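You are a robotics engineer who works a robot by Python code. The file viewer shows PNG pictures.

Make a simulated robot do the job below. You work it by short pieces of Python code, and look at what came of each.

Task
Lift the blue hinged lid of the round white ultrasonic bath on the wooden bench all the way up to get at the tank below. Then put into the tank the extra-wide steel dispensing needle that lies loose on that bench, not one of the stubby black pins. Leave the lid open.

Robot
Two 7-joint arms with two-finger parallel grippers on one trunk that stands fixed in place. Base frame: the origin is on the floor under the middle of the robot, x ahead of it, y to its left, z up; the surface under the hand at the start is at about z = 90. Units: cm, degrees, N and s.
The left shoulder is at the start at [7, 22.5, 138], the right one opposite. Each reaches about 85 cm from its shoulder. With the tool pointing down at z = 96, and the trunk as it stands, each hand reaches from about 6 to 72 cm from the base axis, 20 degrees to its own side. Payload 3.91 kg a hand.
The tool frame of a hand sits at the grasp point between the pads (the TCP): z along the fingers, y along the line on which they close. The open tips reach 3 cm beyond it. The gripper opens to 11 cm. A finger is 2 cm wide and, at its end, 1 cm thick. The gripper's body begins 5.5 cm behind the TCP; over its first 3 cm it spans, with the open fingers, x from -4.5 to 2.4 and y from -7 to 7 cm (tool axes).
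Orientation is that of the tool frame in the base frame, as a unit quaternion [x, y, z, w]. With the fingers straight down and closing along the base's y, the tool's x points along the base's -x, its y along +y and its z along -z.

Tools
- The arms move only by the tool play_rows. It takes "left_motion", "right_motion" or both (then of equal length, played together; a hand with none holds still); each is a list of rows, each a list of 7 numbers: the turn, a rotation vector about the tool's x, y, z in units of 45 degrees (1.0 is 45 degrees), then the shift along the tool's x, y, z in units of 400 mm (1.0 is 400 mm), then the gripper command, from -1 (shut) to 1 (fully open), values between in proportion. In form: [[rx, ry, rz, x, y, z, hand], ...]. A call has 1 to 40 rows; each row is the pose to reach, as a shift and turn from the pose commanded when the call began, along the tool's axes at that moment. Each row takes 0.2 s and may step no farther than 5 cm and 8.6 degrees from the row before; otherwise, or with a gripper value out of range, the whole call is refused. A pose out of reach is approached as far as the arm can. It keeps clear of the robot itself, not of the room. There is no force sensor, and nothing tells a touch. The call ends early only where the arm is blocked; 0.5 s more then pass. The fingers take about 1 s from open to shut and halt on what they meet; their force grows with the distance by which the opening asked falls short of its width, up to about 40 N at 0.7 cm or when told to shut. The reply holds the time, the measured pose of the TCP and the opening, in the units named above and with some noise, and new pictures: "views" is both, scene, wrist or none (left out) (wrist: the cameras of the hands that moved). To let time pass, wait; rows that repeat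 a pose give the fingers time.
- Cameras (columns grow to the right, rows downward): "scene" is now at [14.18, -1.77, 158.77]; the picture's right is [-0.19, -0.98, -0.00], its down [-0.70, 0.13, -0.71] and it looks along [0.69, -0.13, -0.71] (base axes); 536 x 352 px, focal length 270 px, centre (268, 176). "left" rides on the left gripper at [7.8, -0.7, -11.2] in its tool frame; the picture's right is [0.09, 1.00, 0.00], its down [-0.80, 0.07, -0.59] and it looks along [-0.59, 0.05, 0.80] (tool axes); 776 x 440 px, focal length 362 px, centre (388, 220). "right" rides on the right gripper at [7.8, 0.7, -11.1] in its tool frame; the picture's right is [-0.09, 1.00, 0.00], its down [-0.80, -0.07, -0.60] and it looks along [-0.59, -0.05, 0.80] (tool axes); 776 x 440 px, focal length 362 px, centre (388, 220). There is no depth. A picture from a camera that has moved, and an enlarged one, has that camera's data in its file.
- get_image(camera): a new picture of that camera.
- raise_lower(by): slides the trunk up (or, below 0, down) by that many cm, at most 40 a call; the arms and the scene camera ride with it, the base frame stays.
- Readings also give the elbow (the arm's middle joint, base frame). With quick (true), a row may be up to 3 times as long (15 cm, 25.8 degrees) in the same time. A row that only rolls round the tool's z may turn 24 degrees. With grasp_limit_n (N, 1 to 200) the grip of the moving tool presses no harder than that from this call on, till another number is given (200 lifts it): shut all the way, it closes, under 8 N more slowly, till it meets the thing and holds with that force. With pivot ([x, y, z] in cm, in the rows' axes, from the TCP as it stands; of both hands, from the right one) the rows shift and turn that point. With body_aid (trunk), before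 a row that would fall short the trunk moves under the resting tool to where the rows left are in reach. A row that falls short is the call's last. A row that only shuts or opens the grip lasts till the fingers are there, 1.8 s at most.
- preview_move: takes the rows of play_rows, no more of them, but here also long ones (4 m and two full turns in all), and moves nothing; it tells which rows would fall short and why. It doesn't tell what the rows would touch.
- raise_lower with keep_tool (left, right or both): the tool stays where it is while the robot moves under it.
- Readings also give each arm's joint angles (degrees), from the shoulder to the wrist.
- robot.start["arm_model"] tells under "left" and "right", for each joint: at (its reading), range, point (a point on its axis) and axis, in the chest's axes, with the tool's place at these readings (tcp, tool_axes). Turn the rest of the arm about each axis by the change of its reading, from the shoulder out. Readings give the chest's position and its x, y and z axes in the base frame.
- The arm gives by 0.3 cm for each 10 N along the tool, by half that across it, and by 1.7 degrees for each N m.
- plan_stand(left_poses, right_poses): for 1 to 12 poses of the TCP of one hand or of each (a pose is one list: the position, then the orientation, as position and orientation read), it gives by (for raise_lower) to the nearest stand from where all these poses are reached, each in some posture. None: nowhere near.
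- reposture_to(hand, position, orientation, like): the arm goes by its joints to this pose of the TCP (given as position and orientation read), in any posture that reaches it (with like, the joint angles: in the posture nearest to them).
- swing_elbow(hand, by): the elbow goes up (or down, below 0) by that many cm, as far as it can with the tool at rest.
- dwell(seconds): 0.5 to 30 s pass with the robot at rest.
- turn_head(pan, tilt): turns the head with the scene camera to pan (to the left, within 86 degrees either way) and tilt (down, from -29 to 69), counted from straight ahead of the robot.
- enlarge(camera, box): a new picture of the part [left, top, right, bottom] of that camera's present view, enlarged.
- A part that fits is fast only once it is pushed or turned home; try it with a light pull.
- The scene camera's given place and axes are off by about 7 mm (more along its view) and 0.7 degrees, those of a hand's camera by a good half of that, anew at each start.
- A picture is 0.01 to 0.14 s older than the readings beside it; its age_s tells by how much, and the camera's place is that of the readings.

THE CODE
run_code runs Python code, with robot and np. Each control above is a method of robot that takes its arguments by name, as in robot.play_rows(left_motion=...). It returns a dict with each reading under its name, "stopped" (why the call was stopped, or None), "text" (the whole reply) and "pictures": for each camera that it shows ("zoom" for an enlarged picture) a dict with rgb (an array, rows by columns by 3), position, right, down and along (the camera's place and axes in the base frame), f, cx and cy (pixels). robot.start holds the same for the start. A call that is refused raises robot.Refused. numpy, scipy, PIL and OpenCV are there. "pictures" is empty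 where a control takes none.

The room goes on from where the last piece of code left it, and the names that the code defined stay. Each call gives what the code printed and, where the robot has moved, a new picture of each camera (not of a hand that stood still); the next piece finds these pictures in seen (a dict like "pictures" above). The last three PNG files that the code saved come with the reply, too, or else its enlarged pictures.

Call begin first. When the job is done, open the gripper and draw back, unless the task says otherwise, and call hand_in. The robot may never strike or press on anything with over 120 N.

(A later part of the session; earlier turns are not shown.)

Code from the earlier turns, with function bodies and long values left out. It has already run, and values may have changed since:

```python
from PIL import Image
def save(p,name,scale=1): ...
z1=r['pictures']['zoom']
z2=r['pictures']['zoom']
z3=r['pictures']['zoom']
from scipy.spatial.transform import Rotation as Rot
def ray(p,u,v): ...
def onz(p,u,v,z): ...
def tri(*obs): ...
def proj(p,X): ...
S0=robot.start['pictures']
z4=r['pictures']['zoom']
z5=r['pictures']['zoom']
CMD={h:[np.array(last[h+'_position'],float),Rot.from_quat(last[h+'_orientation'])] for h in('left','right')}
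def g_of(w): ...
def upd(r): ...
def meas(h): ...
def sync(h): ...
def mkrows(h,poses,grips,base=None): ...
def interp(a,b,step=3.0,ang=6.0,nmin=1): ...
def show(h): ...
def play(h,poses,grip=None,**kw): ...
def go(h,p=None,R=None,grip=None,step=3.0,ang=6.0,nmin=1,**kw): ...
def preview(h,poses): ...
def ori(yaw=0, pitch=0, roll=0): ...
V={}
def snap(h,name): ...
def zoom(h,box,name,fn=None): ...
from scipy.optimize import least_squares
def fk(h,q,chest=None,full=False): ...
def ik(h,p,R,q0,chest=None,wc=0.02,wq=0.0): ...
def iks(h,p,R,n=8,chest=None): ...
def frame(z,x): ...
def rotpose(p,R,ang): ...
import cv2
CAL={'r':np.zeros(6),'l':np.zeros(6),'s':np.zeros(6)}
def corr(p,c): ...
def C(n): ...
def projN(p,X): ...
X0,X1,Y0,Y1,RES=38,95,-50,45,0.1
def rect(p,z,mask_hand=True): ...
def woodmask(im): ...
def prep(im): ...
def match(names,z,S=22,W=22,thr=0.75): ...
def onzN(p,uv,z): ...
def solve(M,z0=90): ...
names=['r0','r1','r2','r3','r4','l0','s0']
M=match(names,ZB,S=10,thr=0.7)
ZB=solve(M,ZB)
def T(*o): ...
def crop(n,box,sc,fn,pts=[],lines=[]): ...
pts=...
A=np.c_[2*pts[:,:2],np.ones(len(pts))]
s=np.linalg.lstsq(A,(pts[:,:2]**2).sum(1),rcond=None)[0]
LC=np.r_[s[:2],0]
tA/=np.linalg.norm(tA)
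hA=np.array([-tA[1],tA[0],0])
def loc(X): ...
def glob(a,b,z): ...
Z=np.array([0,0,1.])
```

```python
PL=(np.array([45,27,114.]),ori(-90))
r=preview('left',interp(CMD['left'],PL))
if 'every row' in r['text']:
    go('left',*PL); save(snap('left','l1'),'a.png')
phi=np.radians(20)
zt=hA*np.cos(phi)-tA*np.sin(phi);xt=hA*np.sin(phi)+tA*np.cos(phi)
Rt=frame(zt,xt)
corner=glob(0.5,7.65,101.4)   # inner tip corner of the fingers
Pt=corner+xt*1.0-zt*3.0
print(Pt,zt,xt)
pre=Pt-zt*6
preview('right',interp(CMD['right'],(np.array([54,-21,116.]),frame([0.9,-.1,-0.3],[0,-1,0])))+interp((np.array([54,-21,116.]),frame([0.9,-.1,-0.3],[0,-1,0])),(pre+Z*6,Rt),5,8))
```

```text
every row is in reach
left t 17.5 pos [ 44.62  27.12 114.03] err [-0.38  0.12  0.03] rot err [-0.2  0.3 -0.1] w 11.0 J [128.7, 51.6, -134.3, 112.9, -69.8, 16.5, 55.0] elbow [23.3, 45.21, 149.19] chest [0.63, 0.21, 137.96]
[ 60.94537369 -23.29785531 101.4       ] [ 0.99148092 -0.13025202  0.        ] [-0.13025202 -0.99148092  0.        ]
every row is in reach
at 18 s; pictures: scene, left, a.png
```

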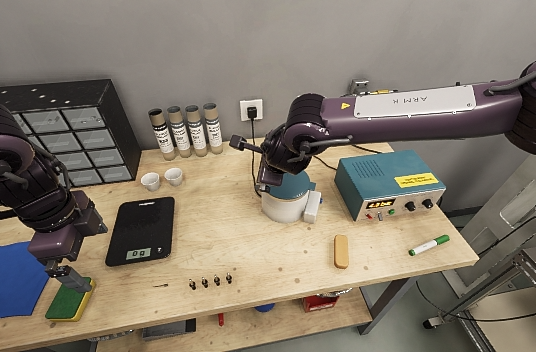

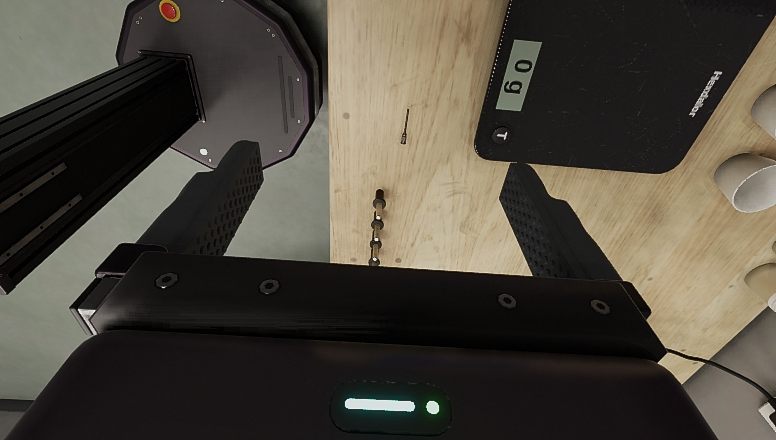

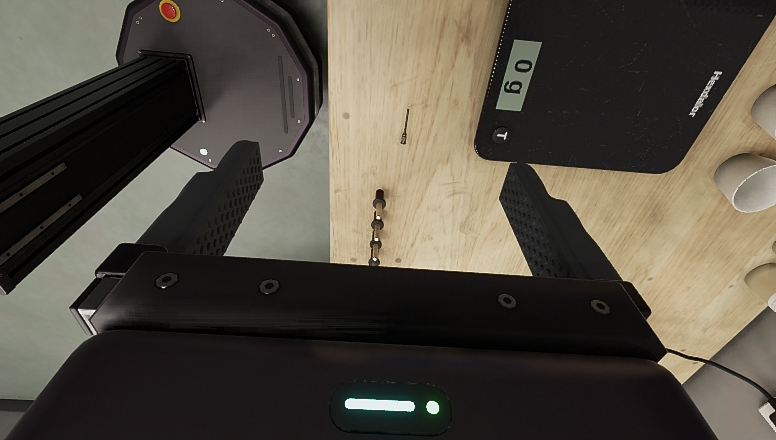

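```python
go('right',[54,-21,116.],frame([0.9,-.1,-0.3],[0,-1,0]),grip=g_of(2.4))
go('right',pre+Z*6,Rt,step=2.5)
save(snap('right','r5'),'a.png')
```

```text
right t 23.5 pos [ 54.04 -20.9  115.9 ] err [ 0.04  0.1  -0.1 ] rot err [0.3 0.1 0. ] w 2.41 J [70.1, 63.3, -109.5, 126.5, 44.7, -64.0, -30.3] elbow [21.08, -48.22, 132.33] chest [0.42, -0.08, 137.91]
right t 24.6 pos [ 54.95 -22.51 107.36] err [-0.05  0.01 -0.04] rot err [0.  0.3 0.3] w 2.41 J [49.7, 46.4, -111.7, 99.9, 83.8, -39.6, -46.8] elbow [23.36, -43.04, 123.47] chest [0.71, 0.08, 137.96]
at 25 s; pictures: scene, right, a.png
```

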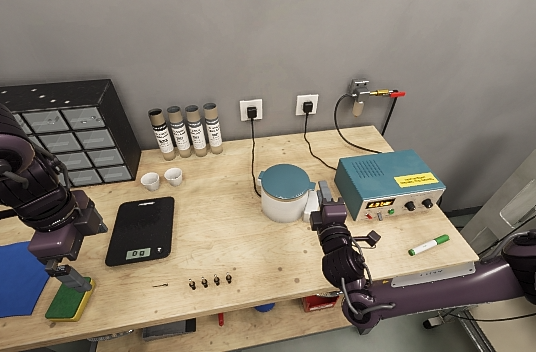

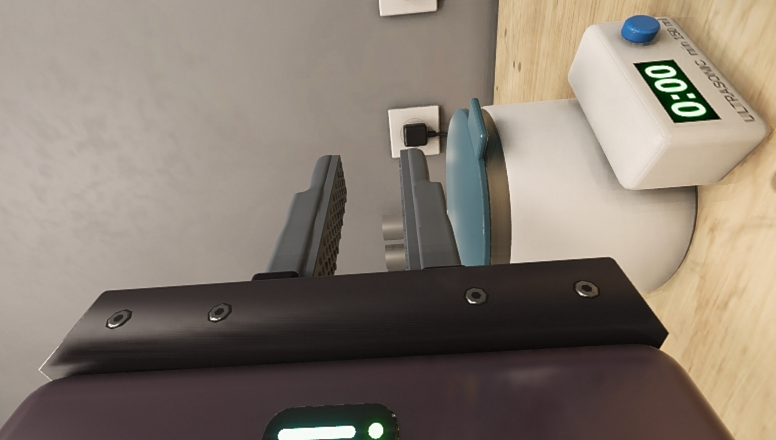

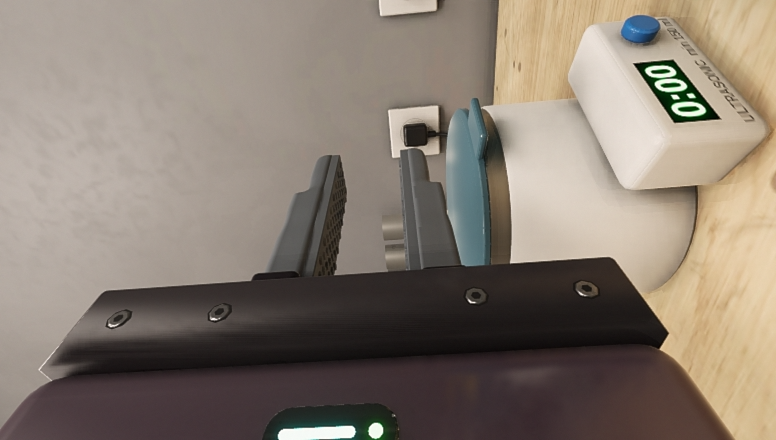

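```python
def intool(n,u,v,y):
    p=C(n);P,R=V[n]['tcp'];o,d=ray(p,u,v);o=R.inv().apply(o-P);d=R.inv().apply(d);return (o+d*(y-o[1])/d[1]).round(2)
for u,v in [(241,163),(255,199),(213,283),(150,283)]: print(intool('r3',u,v,-5.5))
for u,v in [(502,141),(499,180),(537,261),(566,258)]: print(intool('r3',u,v,5.5))
r=upd(robot.swing_elbow(hand='right',by=-7));show('right')
go('right',pre,Rt,step=2)
save(snap('right','r6'),'a.png');zoom('right',[290,80,470,260],'r6z','b.png')
```

```text
[ 1.22 -5.5   2.6 ]
[-0.63 -5.5   2.67]
[-0.72 -5.5  -2.38]
[ 1.48 -5.5  -4.47]
[0.94 5.5  3.25]
[-0.86  5.5   3.06]
[-1.02  5.5  -2.07]
[ 0.6   5.5  -3.67]
right t 26.1 pos [ 54.89 -22.53 107.24] err [-0.11 -0.01 -0.16] rot err [-0.1 -0.1  0.1] w 2.41 J [16.1, 44.9, -67.3, 103.1, 65.4, -22.2, -57.7] elbow [13.79, -42.3, 116.54] chest [0.4, 0.08, 138.03]
right t 27.0 pos [ 54.98 -22.33 101.32] err [-0.02  0.19 -0.08] rot err [-0.  -0.2  0.4] w 2.41 J [14.4, 38.9, -68.4, 90.7, 65.4, -15.7, -52.2] elbow [13.74, -39.88, 114.22] chest [0.51, -0.02, 137.97]
at 27 s; pictures: scene, right, a.png, b.png
```

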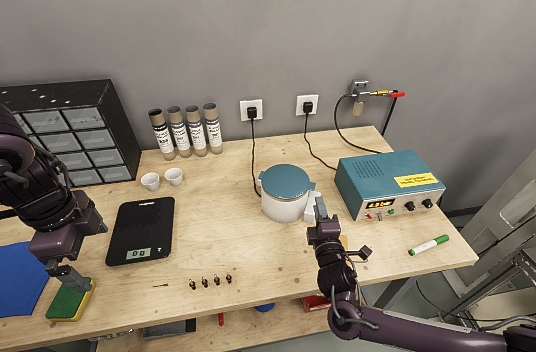

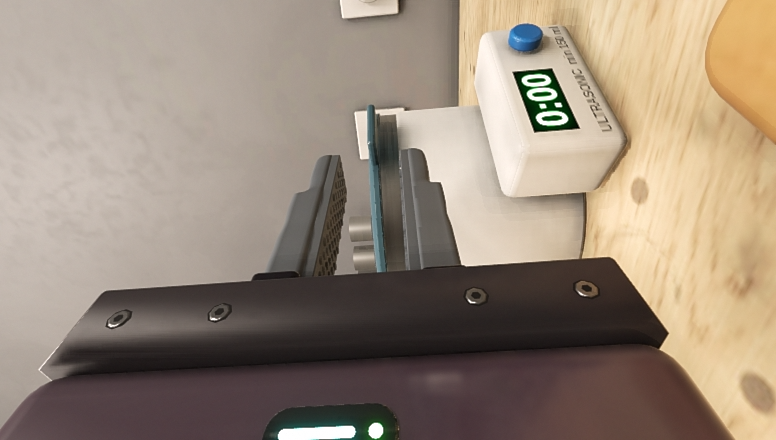

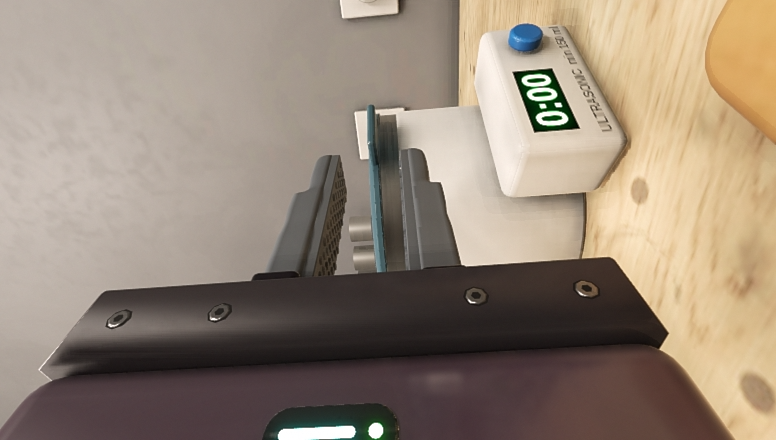

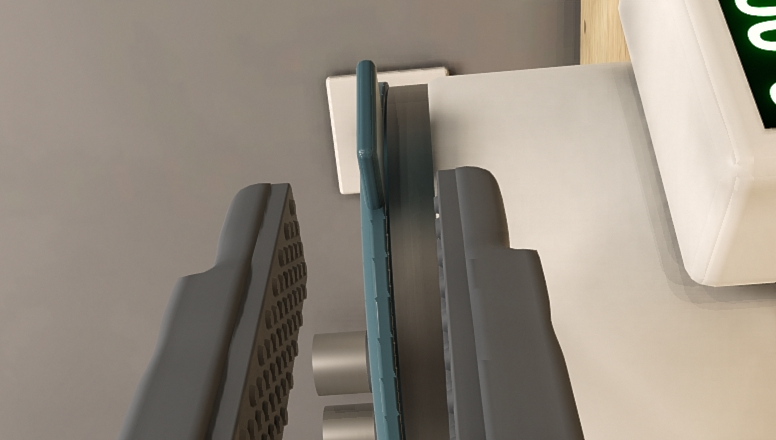

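```python
def sil(n,u,v):
    o,d=ray(C(n),u,v);d2=d[:2]/np.linalg.norm(d[:2]);w=LC[:2]-o[:2];s=w@d2
    return round(abs(w[0]*d2[1]-w[1]*d2[0]),2), round(o[2]+d[2]*s/np.linalg.norm(d[:2]),2)
print(sil('r6z',440,75),sil('r6z',600,65),sil('r6z',410,85),sil('r6z',385,82),sil('r5',540,102))
print(T(('r6z',366,61),('r3z',585,254)),T(('r6z',364,154),('r3z',557,326)))
go('right',Pt-zt*2.0+xt*0.2,Rt,step=1)
p,R=meas('right');print('inner corner',loc(p+R.apply([-1,0,3])))
zoom('right',[290,80,470,260],'r7z','a.png');zoom('scene',[270,160,350,220],'s7z','b.png')
```

```text
(np.float64(7.11), np.float64(99.68)) (np.float64(7.01), np.float64(95.14)) (np.float64(6.91), np.float64(100.55)) (np.float64(7.05), np.float64(101.26)) (np.float64(7.07), np.float64(96.08))
(array([ 64.46, -24.12, 101.46]), array([0.07, 0.07])) (array([ 61.68, -22.75, 101.52]), array([0.08, 0.08]))
right t 28.5 pos [ 59.09 -23.2  101.34] err [ 0.15  0.04 -0.06] rot err [-0.1 -0.1  0.4] w 2.41 J [18.2, 36.9, -66.0, 84.8, 59.6, -16.0, -48.7] elbow [15.75, -38.98, 114.44] chest [0.54, -0.03, 137.97]
inner corner [ -1.2    8.4  101.34]
at 28 s; pictures: scene, right, a.png, b.png
```

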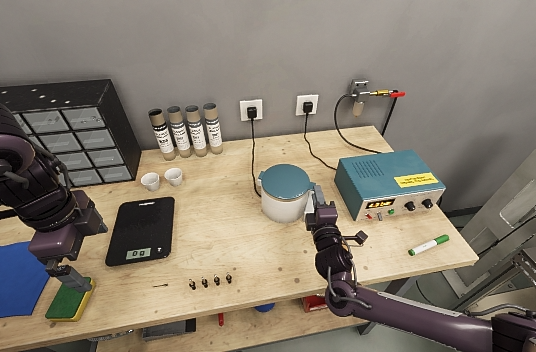

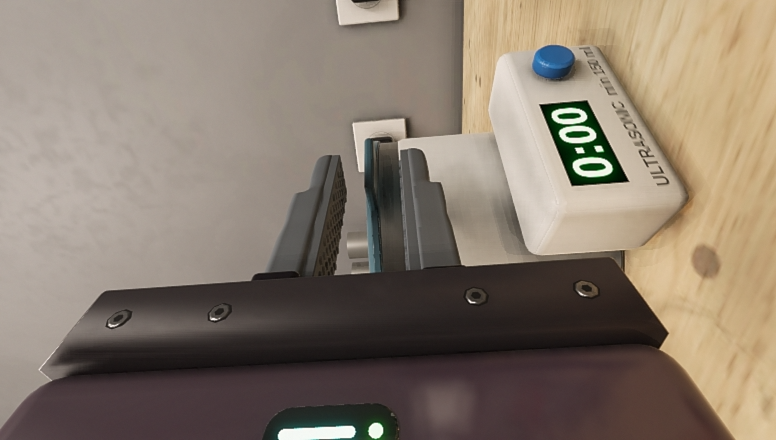

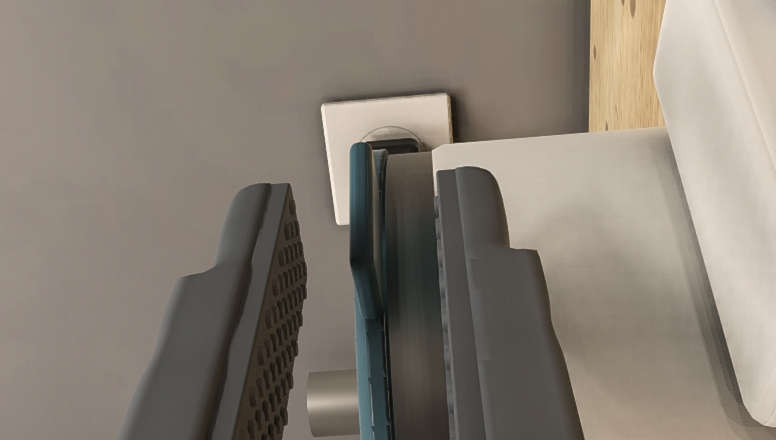

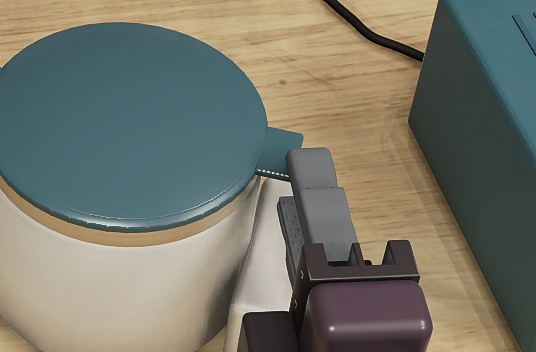

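```python
Pt=glob(0.7,7.6,101.45)+xt*1.0-zt*3.0
go('right',Pt,Rt,step=0.7)
go('right',grip=g_of(1.0),nmin=4)
p,R=meas('right');print('inner corner',loc(p+R.apply([-1,0,3])))
zoom('right',[290,80,470,260],'r8z','a.png')
H=glob(0,-7.45,101.2)
def arc(a,db=0.0):
    return rotpose(Pt+tA*db,Rt,a)
preview('right',[arc(a) for a in range(5,120,5)])
play('right',[arc(a) for a in np.arange(2,20.1,2)])
zoom('right',[290,80,470,260],'r9z','b.png');zoom('scene',[235,130,355,230],'s9z','c.png')
```

```text
right t 29.7 pos [ 61.25 -23.3  101.38] err [ 0.1   0.05 -0.07] rot err [-0.1 -0.1  0.4] w 2.41 J [20.3, 35.2, -64.9, 81.2, 56.8, -15.8, -47.3] elbow [16.4, -38.17, 114.38] chest [0.55, -0.03, 137.97]
right t 31.1 pos [ 61.24 -23.35 101.41] err [ 0.09 -0.   -0.04] rot err [-0.1 -0.1  0.4] w 1.02 J [20.3, 35.3, -64.8, 81.3, 56.7, -15.9, -47.3] elbow [16.6, -38.88, 114.62] chest [0.53, -0.04, 137.97]
inner corner [  0.77   7.54 101.41]
every row is in reach
right t 33.5 pos [ 61.67 -22.42 107.23] err [ 0.01 -0.06 -0.02] rot err [-0.1 -0.2  0.2] w 1.02 J [26.2, 42.2, -66.8, 96.0, 52.9, -33.2, -69.3] elbow [17.88, -41.41, 117.51] chest [0.54, -0.04, 137.96]
at 34 s; pictures: scene, right, a.png, b.png, c.png
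```

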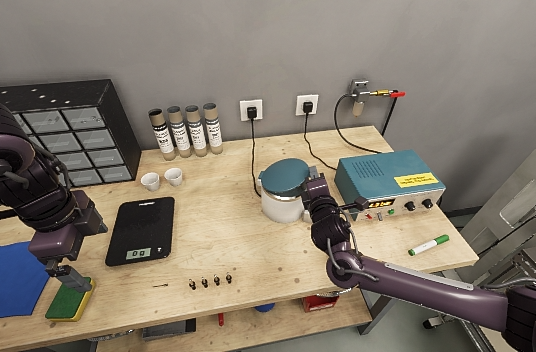

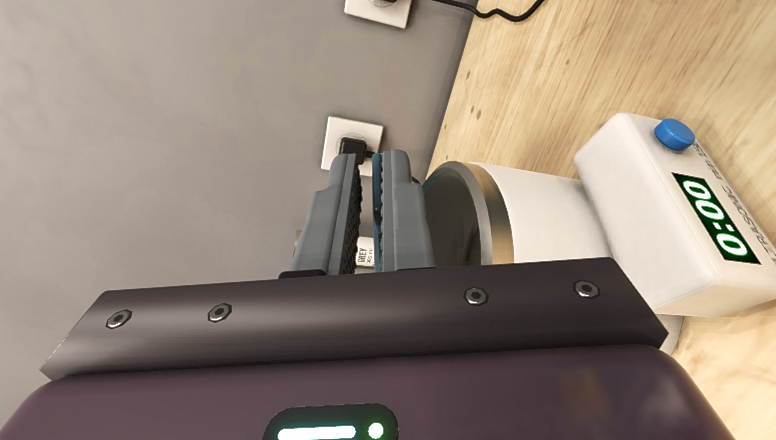

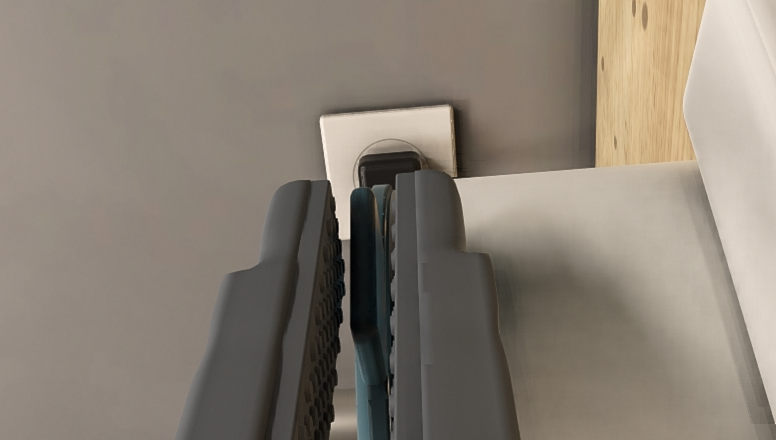

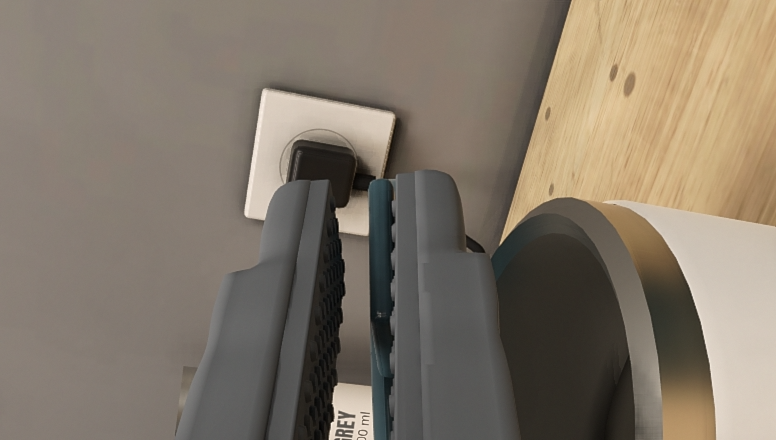

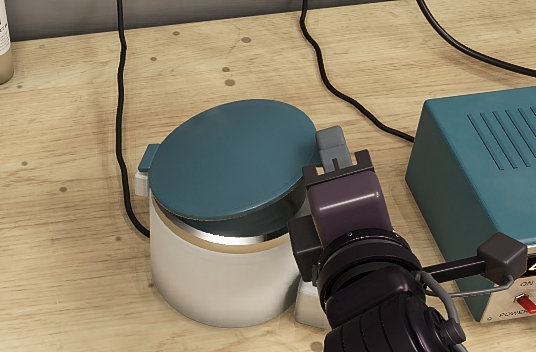

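```python
play('right',[arc(a) for a in np.arange(22.5,55.1,2.5)])
zoom('right',[290,80,470,260],'r10z','b.png');zoom('scene',[235,130,355,230],'s10z','c.png')
```

```text
right t 37.0 pos [ 64.54 -16.89 115.21] err [-0.05 -0.16 -0.07] rot err [0.  0.2 0.1] w 1.02 J [44.7, 34.8, -73.1, 99.1, 54.4, -63.6, -109.5] elbow [25.37, -37.95, 120.47] chest [0.52, 0.23, 138.12]
at 37 s; pictures: scene, right, b.png, c.png
```

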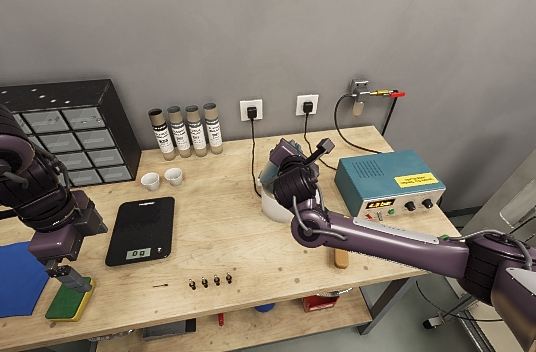

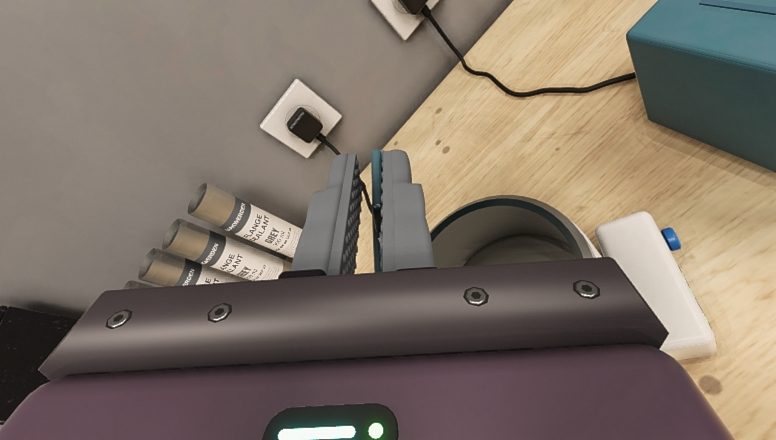

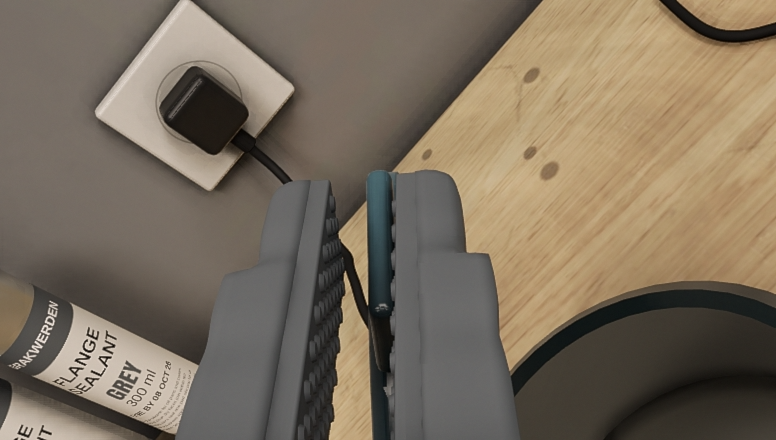

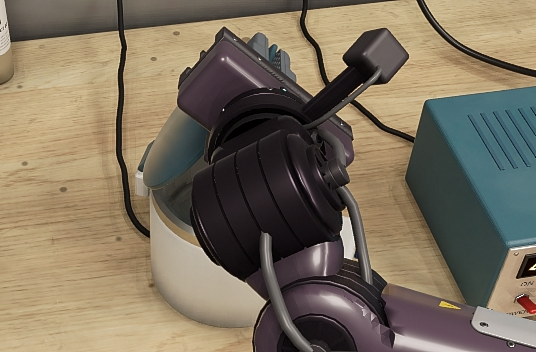

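```python
PL2=(np.array([50,22,112.]),frame([0.5,-0.85,0.0],[0,0,1]))
r=preview('left',interp(CMD['left'],PL2))
if 'every row' in r['text']:
    go('left',*PL2); snap('left','l2')
play('right',[arc(a,0.15) for a in np.arange(57.5,85.1,2.5)])
zoom('right',[290,80,470,260],'r11z','b.png');save(snap('left','l3'),'c.png')
```

```text
every row is in reach
left t 42.8 pos [ 49.97  22.16 112.08] err [-0.03  0.16  0.08] rot err [-0.2  0.1  0.1] w 11.0 J [74.5, 74.7, -123.0, 100.9, 38.1, 36.3, -104.8] elbow [15.92, 51.14, 133.96] chest [0.54, 0.17, 137.65]
right t 46.1 pos [ 68.46  -9.46 118.27] err [ 0.04 -0.1  -0.05] rot err [ 0.1 -0.1  0.2] w 1.02 J [64.7, 19.0, -86.4, 82.0, 48.2, -85.0, -125.4] elbow [33.25, -30.48, 125.34] chest [0.68, 0.17, 137.67]
at 46 s; pictures: scene, right, left, b.png, c.png
```

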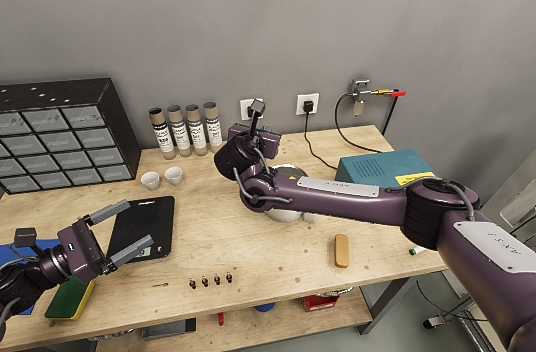

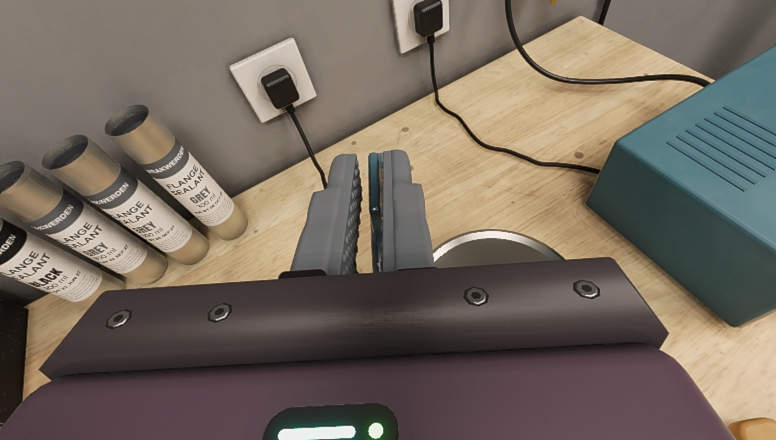

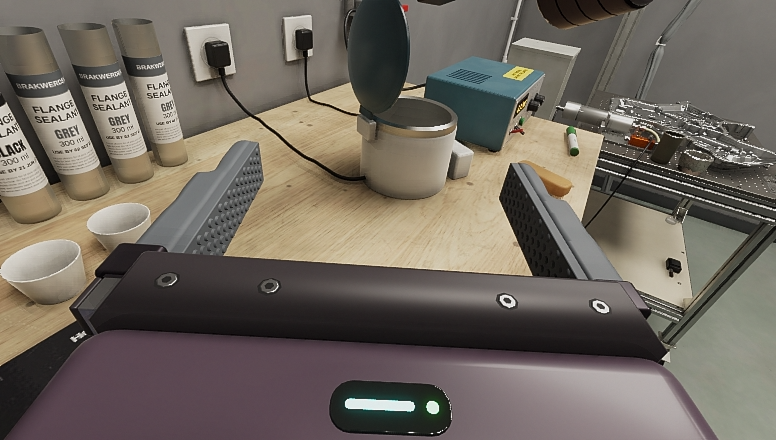

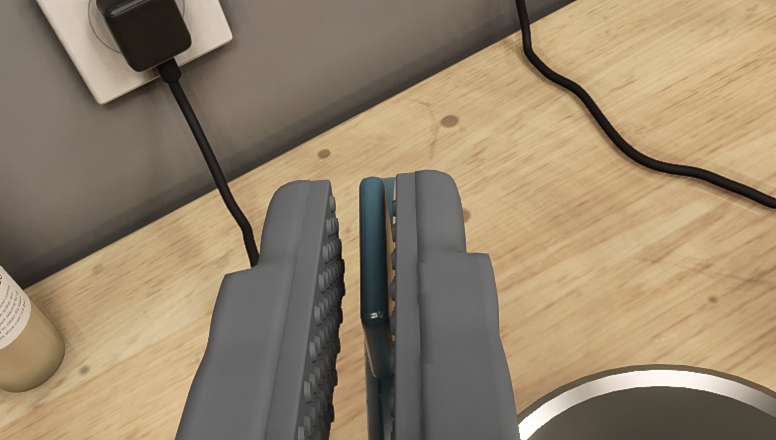

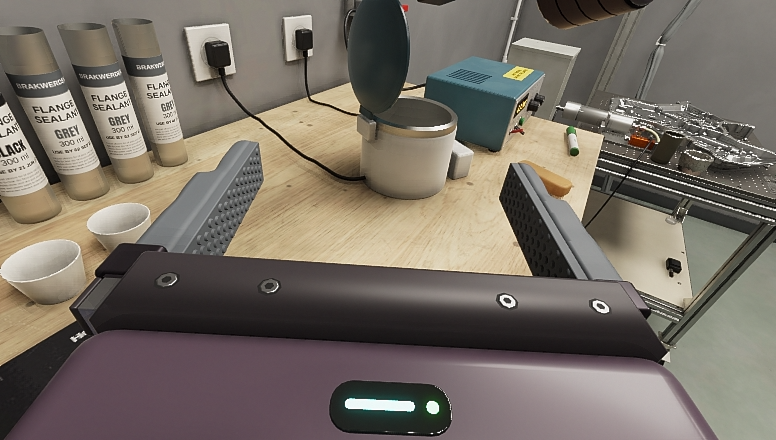

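```python
BOX=[330,70,550,210]
def lz():
    return robot.enlarge(camera='left',box=BOX)['pictures']['zoom']
ref=lz();save(ref,'a.png')
def gray(p): return cv2.GaussianBlur(cv2.cvtColor(np.array(p['rgb']).astype(np.uint8),cv2.COLOR_RGB2GRAY).astype(np.float32),(0,0),1)
sc=ref['f']/V['l3']['f'];print(sc,ref['rgb'].shape)
def tozoom(u,v): return int((u-388)*sc+ref['cx']),int((v-220)*sc+ref['cy'])
def track(a,b,u0,v0,u1,v1,S=14):
    u0,v0=tozoom(u0,v0);u1,v1=tozoom(u1,v1)
    cc=cv2.matchTemplate(b[v0-S:v1+S,u0-S:u1+S],a[v0:v1,u0:u1],cv2.TM_CCOEFF_NORMED);k=np.unravel_index(cc.argmax(),cc.shape)
    if min(k)==0 or max(k)==2*S: return np.array([99.,99.])
    sub=lambda a_,b_,c_:0.5*(a_-c_)/(a_-2*b_+c_)
    return np.array([k[1]-S+sub(cc[k[0],k[1]-1],cc[k],cc[k[0],k[1]+1]),k[0]-S+sub(cc[k[0]-1,k[1]],cc[k],cc[k[0]+1,k[1]])])
gref=gray(ref)
def bathshift():
    p=lz();g=gray(p);bg=track(gref,g,490,90,540,150)
    return p,(track(gref,g,415,120,450,140)-bg).round(1),(track(gref,g,452,140,476,180)-bg).round(1),bg.round(1)
ang=85
while ang<101:
    ang+=2
    play('right',[arc(ang-1,0.15),arc(ang,0.15)])
    p,d1,d2,bg=bathshift();print(ang,d1,d2,bg)
    if max(np.abs(d1).max(),np.abs(d2).max())>1.5: break
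save(p,'b.png');zoom('right',[290,80,470,260],'r12z','c.png')
```

```text
3.1428966279712545 (440, 776, 3)
right t 46.8 pos [ 68.77  -8.84 118.41] err [ 0.07 -0.01  0.05] rot err [-0.   0.   0.1] w 1.02 J [65.3, 17.7, -86.7, 80.4, 46.8, -85.8, -126.0] elbow [33.83, -29.7, 125.51] chest [0.7, 0.19, 137.67]
87 [-1.3 -0.1] [ 0.3 -0.2] [ 0.1 -0.1]
right t 47.6 pos [ 69.05  -8.27 118.41] err [0.07 0.02 0.04] rot err [-0.   0.1  0.2] w 1.02 J [65.7, 16.2, -86.7, 78.5, 45.3, -86.5, -126.6] elbow [33.79, -28.99, 125.66] chest [0.69, 0.19, 137.67]
89 [-1.  0.] [0.2 0.1] [-0.2 -0.2]
right t 48.3 pos [ 69.35  -7.65 118.28] err [ 0.1   0.11 -0.08] rot err [ 0.1  0.1 -0.3] w 1.02 J [66.0, 14.7, -86.6, 76.6, 44.0, -86.9, -127.1] elbow [34.12, -28.18, 125.59] chest [0.69, 0.2, 137.67]
91 [-0.7 -0.1] [ 0.1 -0.1] [ 0. -0.]
right t 49.2 pos [ 69.55  -7.11 118.32] err [ 0.02  0.12 -0.01] rot err [0.  0.1 0. ] w 1.02 J [66.5, 13.3, -86.9, 74.9, 42.7, -87.6, -127.7] elbow [34.34, -27.66, 126.02] chest [0.69, 0.2, 137.67]
93 [-1.5  0.1] [0.3 0.2] [-0.3 -0.4]
right t 49.9 pos [ 69.9   -6.65 118.26] err [ 0.1   0.05 -0.02] rot err [-0.1  0.2 -0.1] w 1.02 J [66.8, 11.7, -86.8, 72.7, 41.2, -87.9, -128.3] elbow [34.29, -26.59, 126.41] chest [0.7, 0.21, 137.67]
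95 [-1.1 -0.1] [ 0.2 -0.2] [ 0.1 -0.1]
right t 50.7 pos [ 70.23  -6.1  118.12] err [ 0.15  0.07 -0.09] rot err [ 0.1  0.2 -0.4] w 1.02 J [67.1, 10.2, -86.7, 70.7, 39.7, -88.3, -128.8] elbow [34.65, -25.93, 125.91] chest [0.71, 0.22, 137.67]
97 [-1.1 -0.2] [ 0.2 -0.3] [0.1 0. ]
right t 51.4 pos [ 70.51  -5.64 118.08] err [ 0.16  0.01 -0.04] rot err [-0.  -0.2  0.2] w 1.02 J [67.4, 9.1, -87.3, 69.0, 38.5, -88.1, -129.2] elbow [34.55, -25.05, 126.19] chest [0.63, 0.3, 137.61]
99 [-1.4 -0.1] [ 0.3 -0.1] [-0.  -0.2]
right t 52.3 pos [ 70.74  -5.18 117.83] err [ 0.12 -0.05 -0.17] rot err [-0.2 -0.   0.2] w 1.02 J [67.6, 7.5, -87.2, 66.8, 37.0, -88.2, -129.7] elbow [35.07, -24.13, 126.01] chest [0.63, 0.27, 137.61]
101 [ 1.9 -0.5] [0.3 0. ] [-0.1 -0.3]
at 52 s; pictures: scene, right, a.png, b.png, c.png
```

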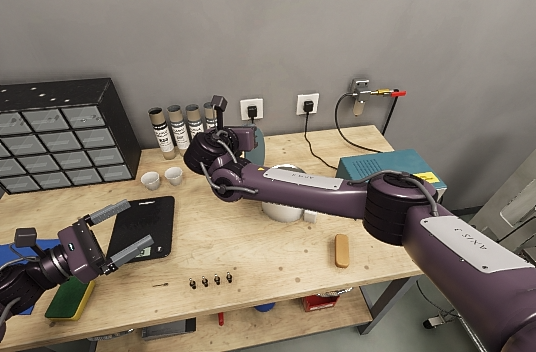

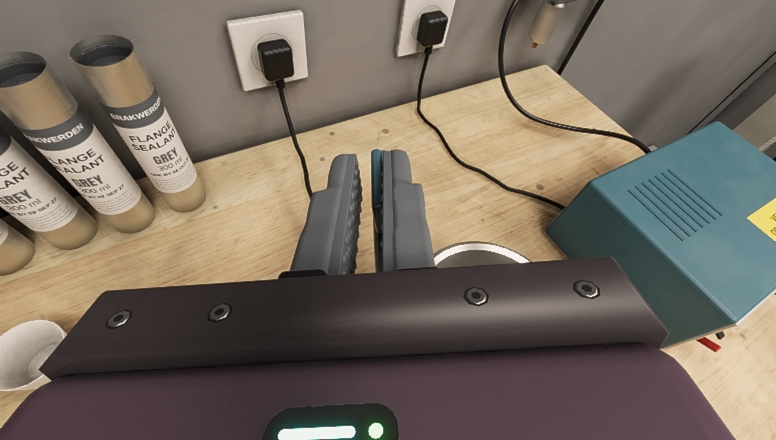

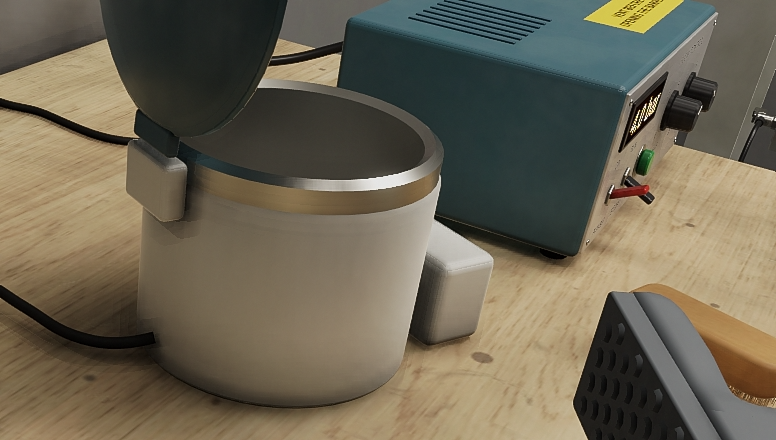

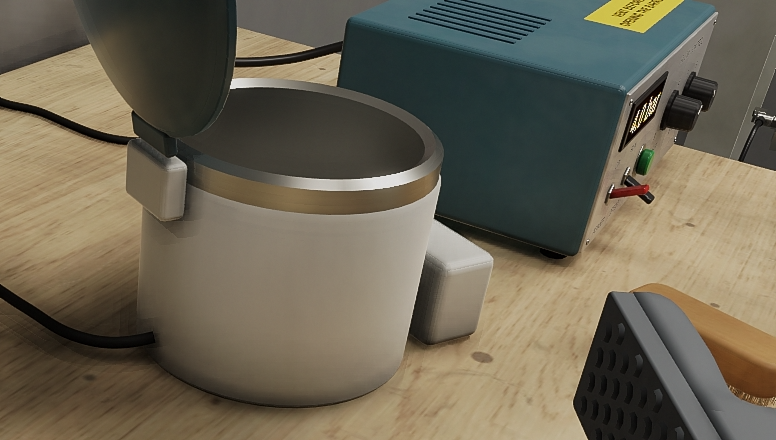

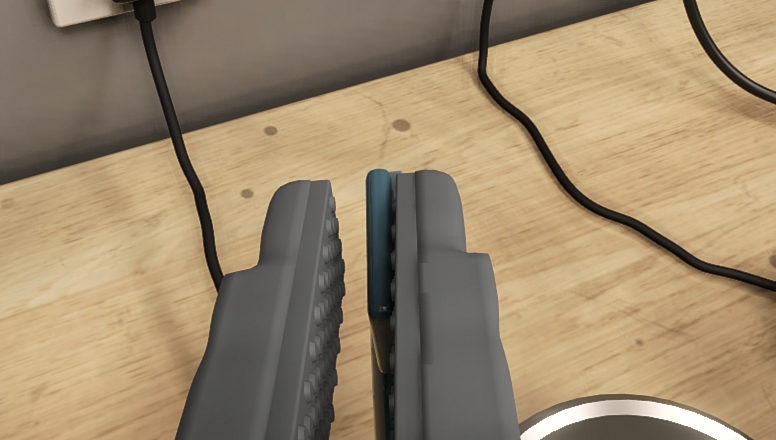

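```python
def lidedge(p):
    im=cv2.GaussianBlur(np.array(p['rgb']).astype(np.float32),(0,0),1)
    g=im[36:44].mean(0).mean(1)[120:270];d=np.diff(g);k=d.argmax()
    return 120+k+0.5*(d[k-1]-d[k+1])/(d[k-1]-2*d[k]+d[k+1])
def nerr():
    p,R=meas('right');return CMD['right'][1].inv().apply(p-CMD['right'][0])[1].round(2)
e0=lidedge(p);print(e0)
def steps(amax):
    global ang,e0,p
    while ang<amax:
        ang+=1.5
        r=play('right',[arc(ang-.75,0.25),arc(ang,0.25)])
        p,d1,d2,bg=bathshift();e=lidedge(p)-bg[0];print('>>',ang,'box',d2,'bg',bg,'edge',round(e,1),round(e-e0,1),'nerr',nerr())
        de=e-e0;e0=e
        if r['stopped'] or np.abs(d2).max()>1.2 or de>-1.5: break
steps(112)
save(p,'b.png');zoom('right',[290,80,470,260],'r13z','c.png')
```

```text
235.46813961863518
right t 53.1 pos [ 70.89  -4.66 118.02] err [0.05 0.06 0.02] rot err [-0.3  0.1  0.2] w 1.02 J [67.9, 6.3, -87.2, 65.4, 35.8, -88.6, -130.2] elbow [35.12, -23.94, 126.31] chest [0.63, 0.29, 137.61]
>> 102.5 box [ 0.2 -0. ] bg [-0.  -0.2] edge 231.3 -4.1 nerr -0.07
right t 53.8 pos [ 71.03  -4.32 117.88] err [-0.01  0.01 -0.01] rot err [ 0.1  0.1 -0.1] w 1.02 J [67.9, 5.2, -86.9, 63.8, 34.8, -88.5, -130.5] elbow [34.96, -23.41, 126.26] chest [0.63, 0.3, 137.61]
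>> 104.0 box [0.1 0. ] bg [-0.  -0.1] edge 227.9 -3.5 nerr -0.01
right t 54.4 pos [ 71.21  -3.99 117.56] err [-0.03 -0.05 -0.21] rot err [ 0.1 -0.2  0.1] w 1.02 J [68.1, 4.1, -87.5, 62.1, 34.0, -88.6, -130.6] elbow [35.08, -23.02, 126.42] chest [0.61, 0.27, 137.61]
>> 105.5 box [-0.1  0.3] bg [-0.3 -0.2] edge 224.1 -3.7 nerr -0.0
right t 55.2 pos [ 71.42  -3.61 117.42] err [-0.02 -0.05 -0.22] rot err [-0.2  0.  -0.1] w 1.03 J [68.3, 2.4, -87.5, 59.6, 32.6, -88.7, -130.9] elbow [34.98, -21.71, 126.61] chest [0.52, 0.16, 137.65]
>> 107.0 box [ 1.6 -3. ] bg [-0.3 -0.4] edge 215.2 -9.0 nerr -0.01
at 55 s; pictures: scene, right, b.png, c.png
```

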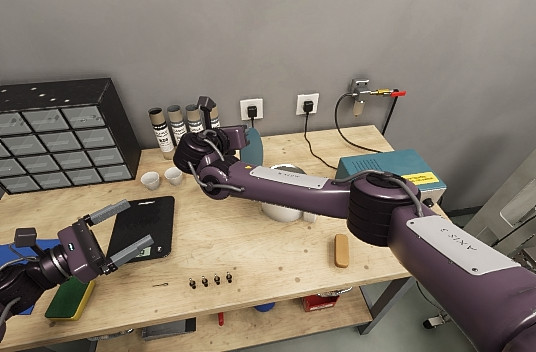

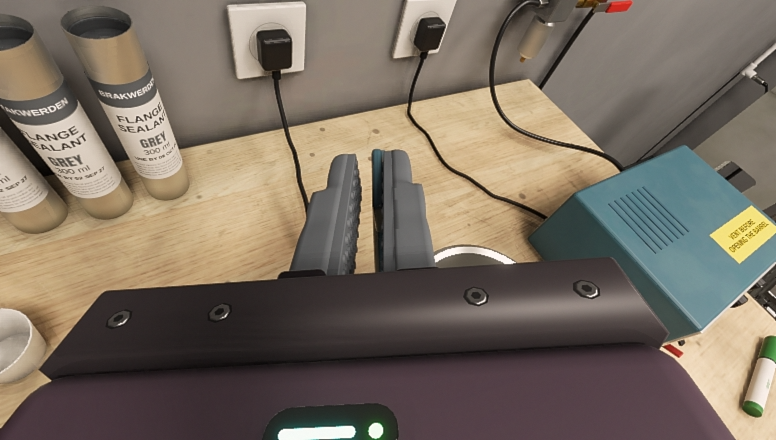

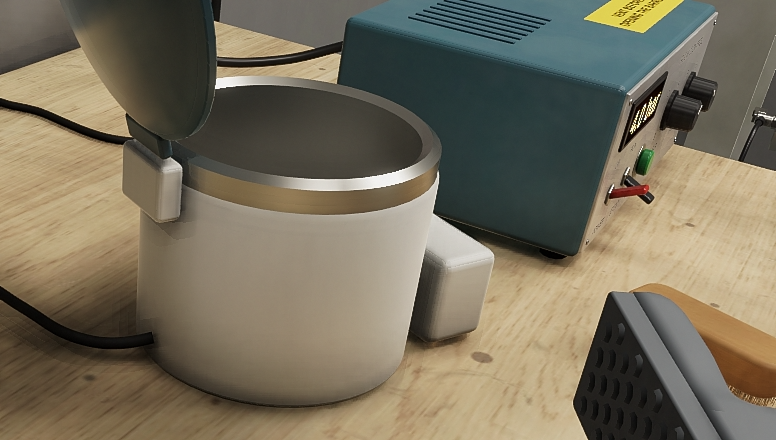

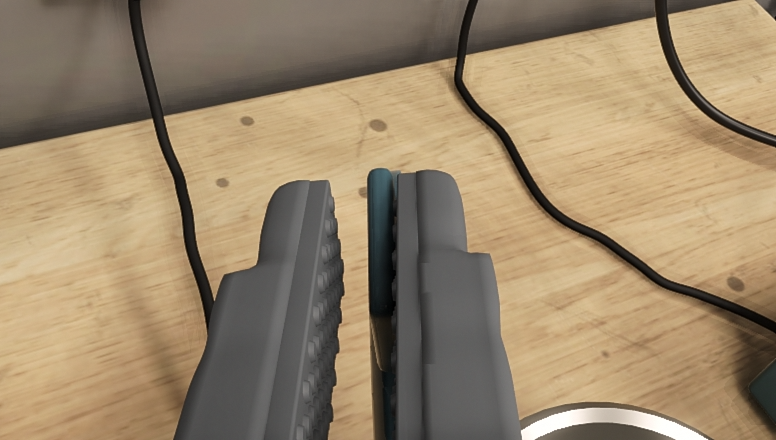

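```python
play('right',[arc(a,0.25) for a in (106.5,106,105.5,105,104.5)])
p,d1,d2,bg=bathshift();print(d2,bg,lidedge(p)-bg[0])
go('right',grip=g_of(3.0),nmin=4)
p,d1,d2,bg=bathshift();print(d2,bg,lidedge(p)-bg[0])
P,R=CMD['right'];go('right',P+R.apply([1.5,0,-5]),step=1.2)
p,d1,d2,bg=bathshift();print(d2,bg,lidedge(p)-bg[0]);save(p,'b.png')
save(snap('right','r14'),'a.png')
```

```text
right t 56.7 pos [ 71.19  -4.28 117.62] err [ 0.08 -0.08 -0.23] rot err [ 0.  -0.   0.3] w 1.02 J [68.0, 4.9, -87.3, 63.2, 34.1, -88.4, -130.0] elbow [34.82, -23.05, 126.5] chest [0.58, 0.33, 137.63]
[0.1 0.8] [-0.3 -0.4] 222.5962925732136
right t 58.0 pos [ 71.11  -4.3  117.67] err [ 0.   -0.1  -0.18] rot err [0.  0.1 0.1] w 3.02 J [68.0, 5.0, -87.2, 63.4, 34.1, -88.5, -130.1] elbow [34.82, -23.05, 126.5] chest [0.58, 0.34, 137.63]
[0.8 1.3] [-0.3 -0.3] 222.65992193222047
right t 59.5 pos [ 67.87  -1.61 120.75] err [ 0.12 -0.03 -0.12] rot err [0.  0.1 0.1] w 3.02 J [72.1, 4.3, -91.7, 69.6, 39.0, -97.4, -132.8] elbow [35.76, -22.77, 128.56] chest [0.53, 0.2, 137.96]
[0.5 0.6] [-0.6  0.3] 222.57600365802645
at 59 s; pictures: scene, right, b.png, a.png
```

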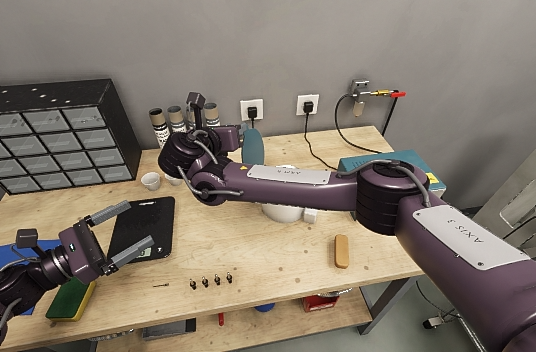

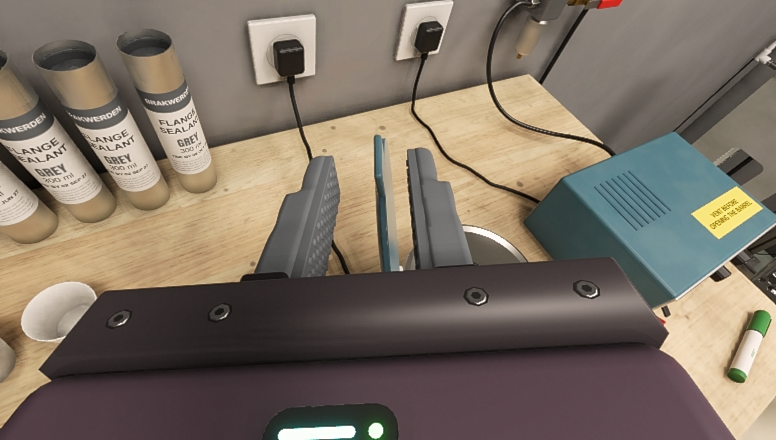

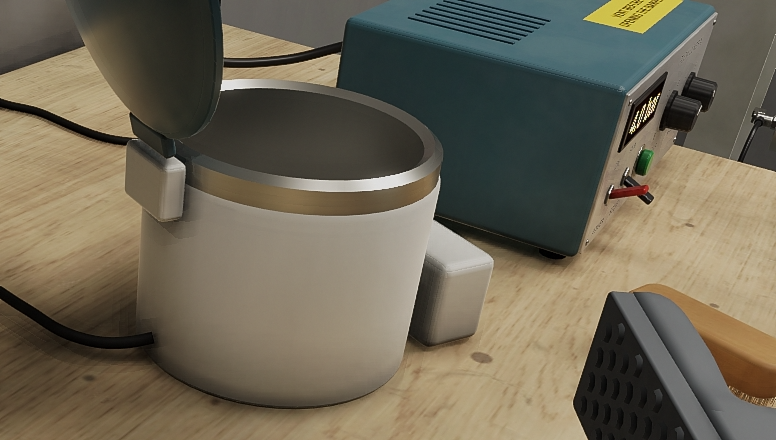

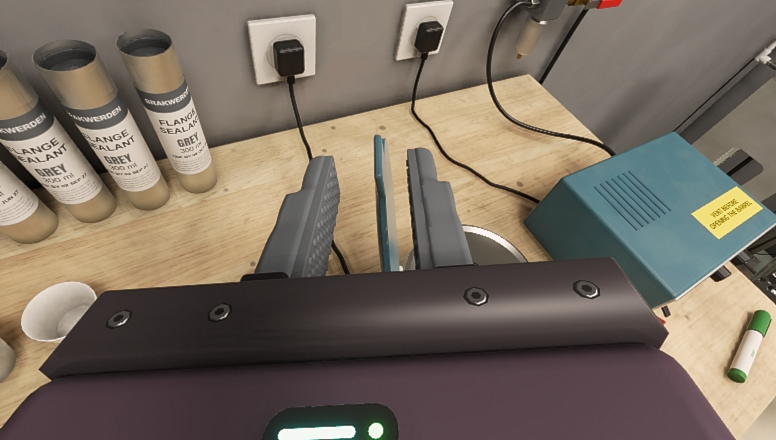

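```python
P,R=CMD['right']
w1=(P+np.array([-4,-1,3.]),R);w2=(np.array([60,-16,121.]),frame([0.85,-0.1,-0.5],[1,0,1]));w3=(np.array([64,-17.5,114.]),frame([0.66,-0.1,-0.74],[1,-0.15,1]))
path=interp(CMD['right'],w1,2)+interp(w1,w2,2.5)+interp(w2,w3,2)
r=preview('right',path)
if 'every row' in r['text']:
    play('right',path,grip=g_of(3))
    go('right',grip=g_of(9),nmin=4)
    save(snap('right','r15'),'a.png')
```

```text
every row is in reach
right t 62.8 pos [ 64.11 -17.51 113.94] err [ 0.11 -0.01 -0.06] rot err [0.1 0.1 0.2] w 3.02 J [24.7, 11.3, -18.8, 100.5, 2.4, -82.4, -154.8] elbow [21.42, -27.66, 111.96] chest [0.55, 0.14, 138.03]
right t 64.3 pos [ 63.99 -17.6  114.01] err [-0.01 -0.1   0.01] rot err [0.1 0.1 0.4] w 9.03 J [24.8, 11.3, -18.7, 100.5, 2.3, -82.7, -154.9] elbow [21.42, -27.66, 111.96] chest [0.6, 0.22, 137.99]
at 64 s; pictures: scene, right, a.png
```

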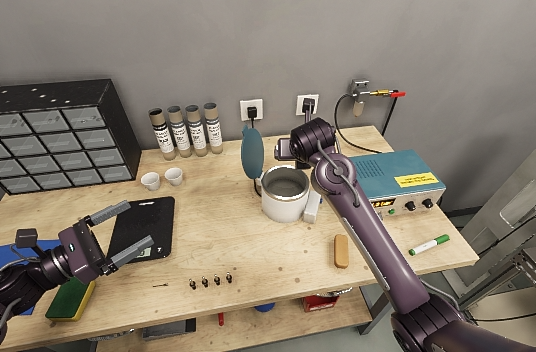

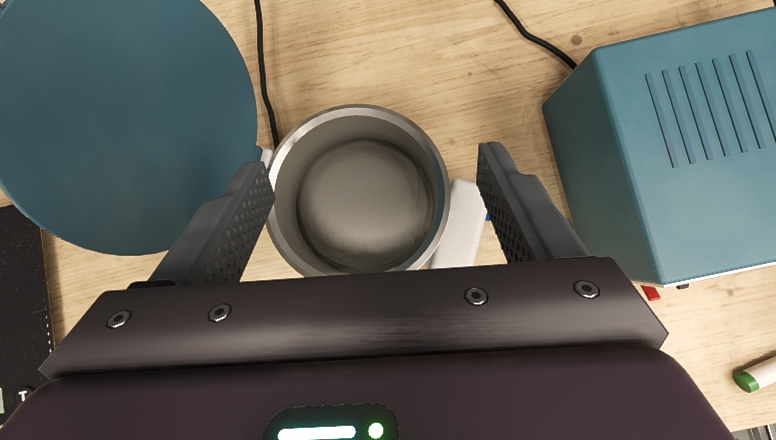

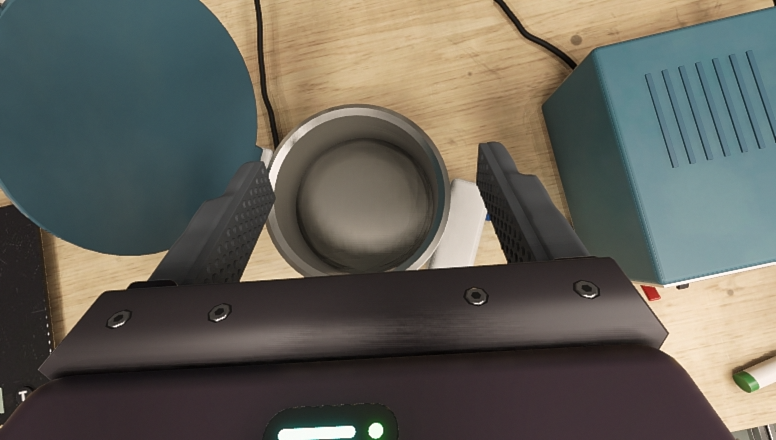

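```python
zoom('right',[255,90,470,280],'r15z','a.png');zoom('scene',[230,120,340,230],'s15z','b.png')
def circ(n,uv,z):
    pts=onzN(C(n),np.array(uv,float),z);A=np.c_[2*pts[:,:2],np.ones(len(pts))];s=np.linalg.lstsq(A,(pts[:,:2]**2).sum(1),rcond=None)[0];return s[:2].round(2),np.sqrt(s[2]+s[0]**2+s[1]**2).round(2)
print('mouth',circ('r15',[(275,190),(298,135),(358,112),(420,136),(444,195),(420,253),(300,250)],101))
for z in (91,92,93,94,95,96): print('floor',z,circ('r15',[(297,205),(317,158),(365,139),(413,158),(433,205),(413,253),(317,253)],z))
for cz in (138,126,116):
  ch=[0.4,-0.07,cz]
  for tilt in (0,10,20,30):
    R=frame([0,np.sin(np.radians(tilt)),-np.cos(np.radians(tilt))],[0,-1,0])
    p=np.array([47,19.7,90.3])-R.apply([0,0,2.8])
    for q,e,m in iks('right',p,R,n=4,chest=ch): print(tilt,cz,q.round(0),round(m),fk('right',q,ch,full=True)[3].round(0))
```

```text
mouth (array([ 67.17, -16.  ]), np.float64(6.22))
floor 91 (array([ 67.72, -15.35]), np.float64(6.89))
floor 92 (array([ 67.57, -15.44]), np.float64(6.7))
floor 93 (array([ 67.41, -15.52]), np.float64(6.51))
floor 94 (array([ 67.26, -15.61]), np.float64(6.32))
floor 95 (array([ 67.1, -15.7]), np.float64(6.13))
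floor 96 (array([ 66.94, -15.78]), np.float64(5.94))
10 138 [ 44. -23. -40.  35. -55. -65.   7.] 0 [ 27. -10. 119.]
20 138 [ 63. -13. -89.  44. -59. -11.  49.] 10 [ 33. -14. 125.]
30 138 [ 59.  -4. -86.  54. -51.  -8.  45.] 19 [ 33. -19. 123.]
10 126 [  88.  -19. -104.   52.  -69.   10.   73.] 4 [ 35. -11. 125.]
20 126 [ 84.  -8. -99.  64. -61.   4.  73.] 15 [ 36. -16. 123.]
30 126 [ 77.   1. -92.  72. -56.  -1.  67.] 24 [ 36. -21. 119.]
10 116 [ 109.  -19. -112.   62.  -62.   30.   87.] 4 [ 33. -11. 124.]
20 116 [ 103.   -7. -105.   72.  -57.   20.   86.] 16 [ 36. -17. 122.]
30 116 [ 96.   2. -98.  80. -53.  12.  82.] 25 [ 37. -22. 119.]
at 64 s; pictures: a.png, b.png
```

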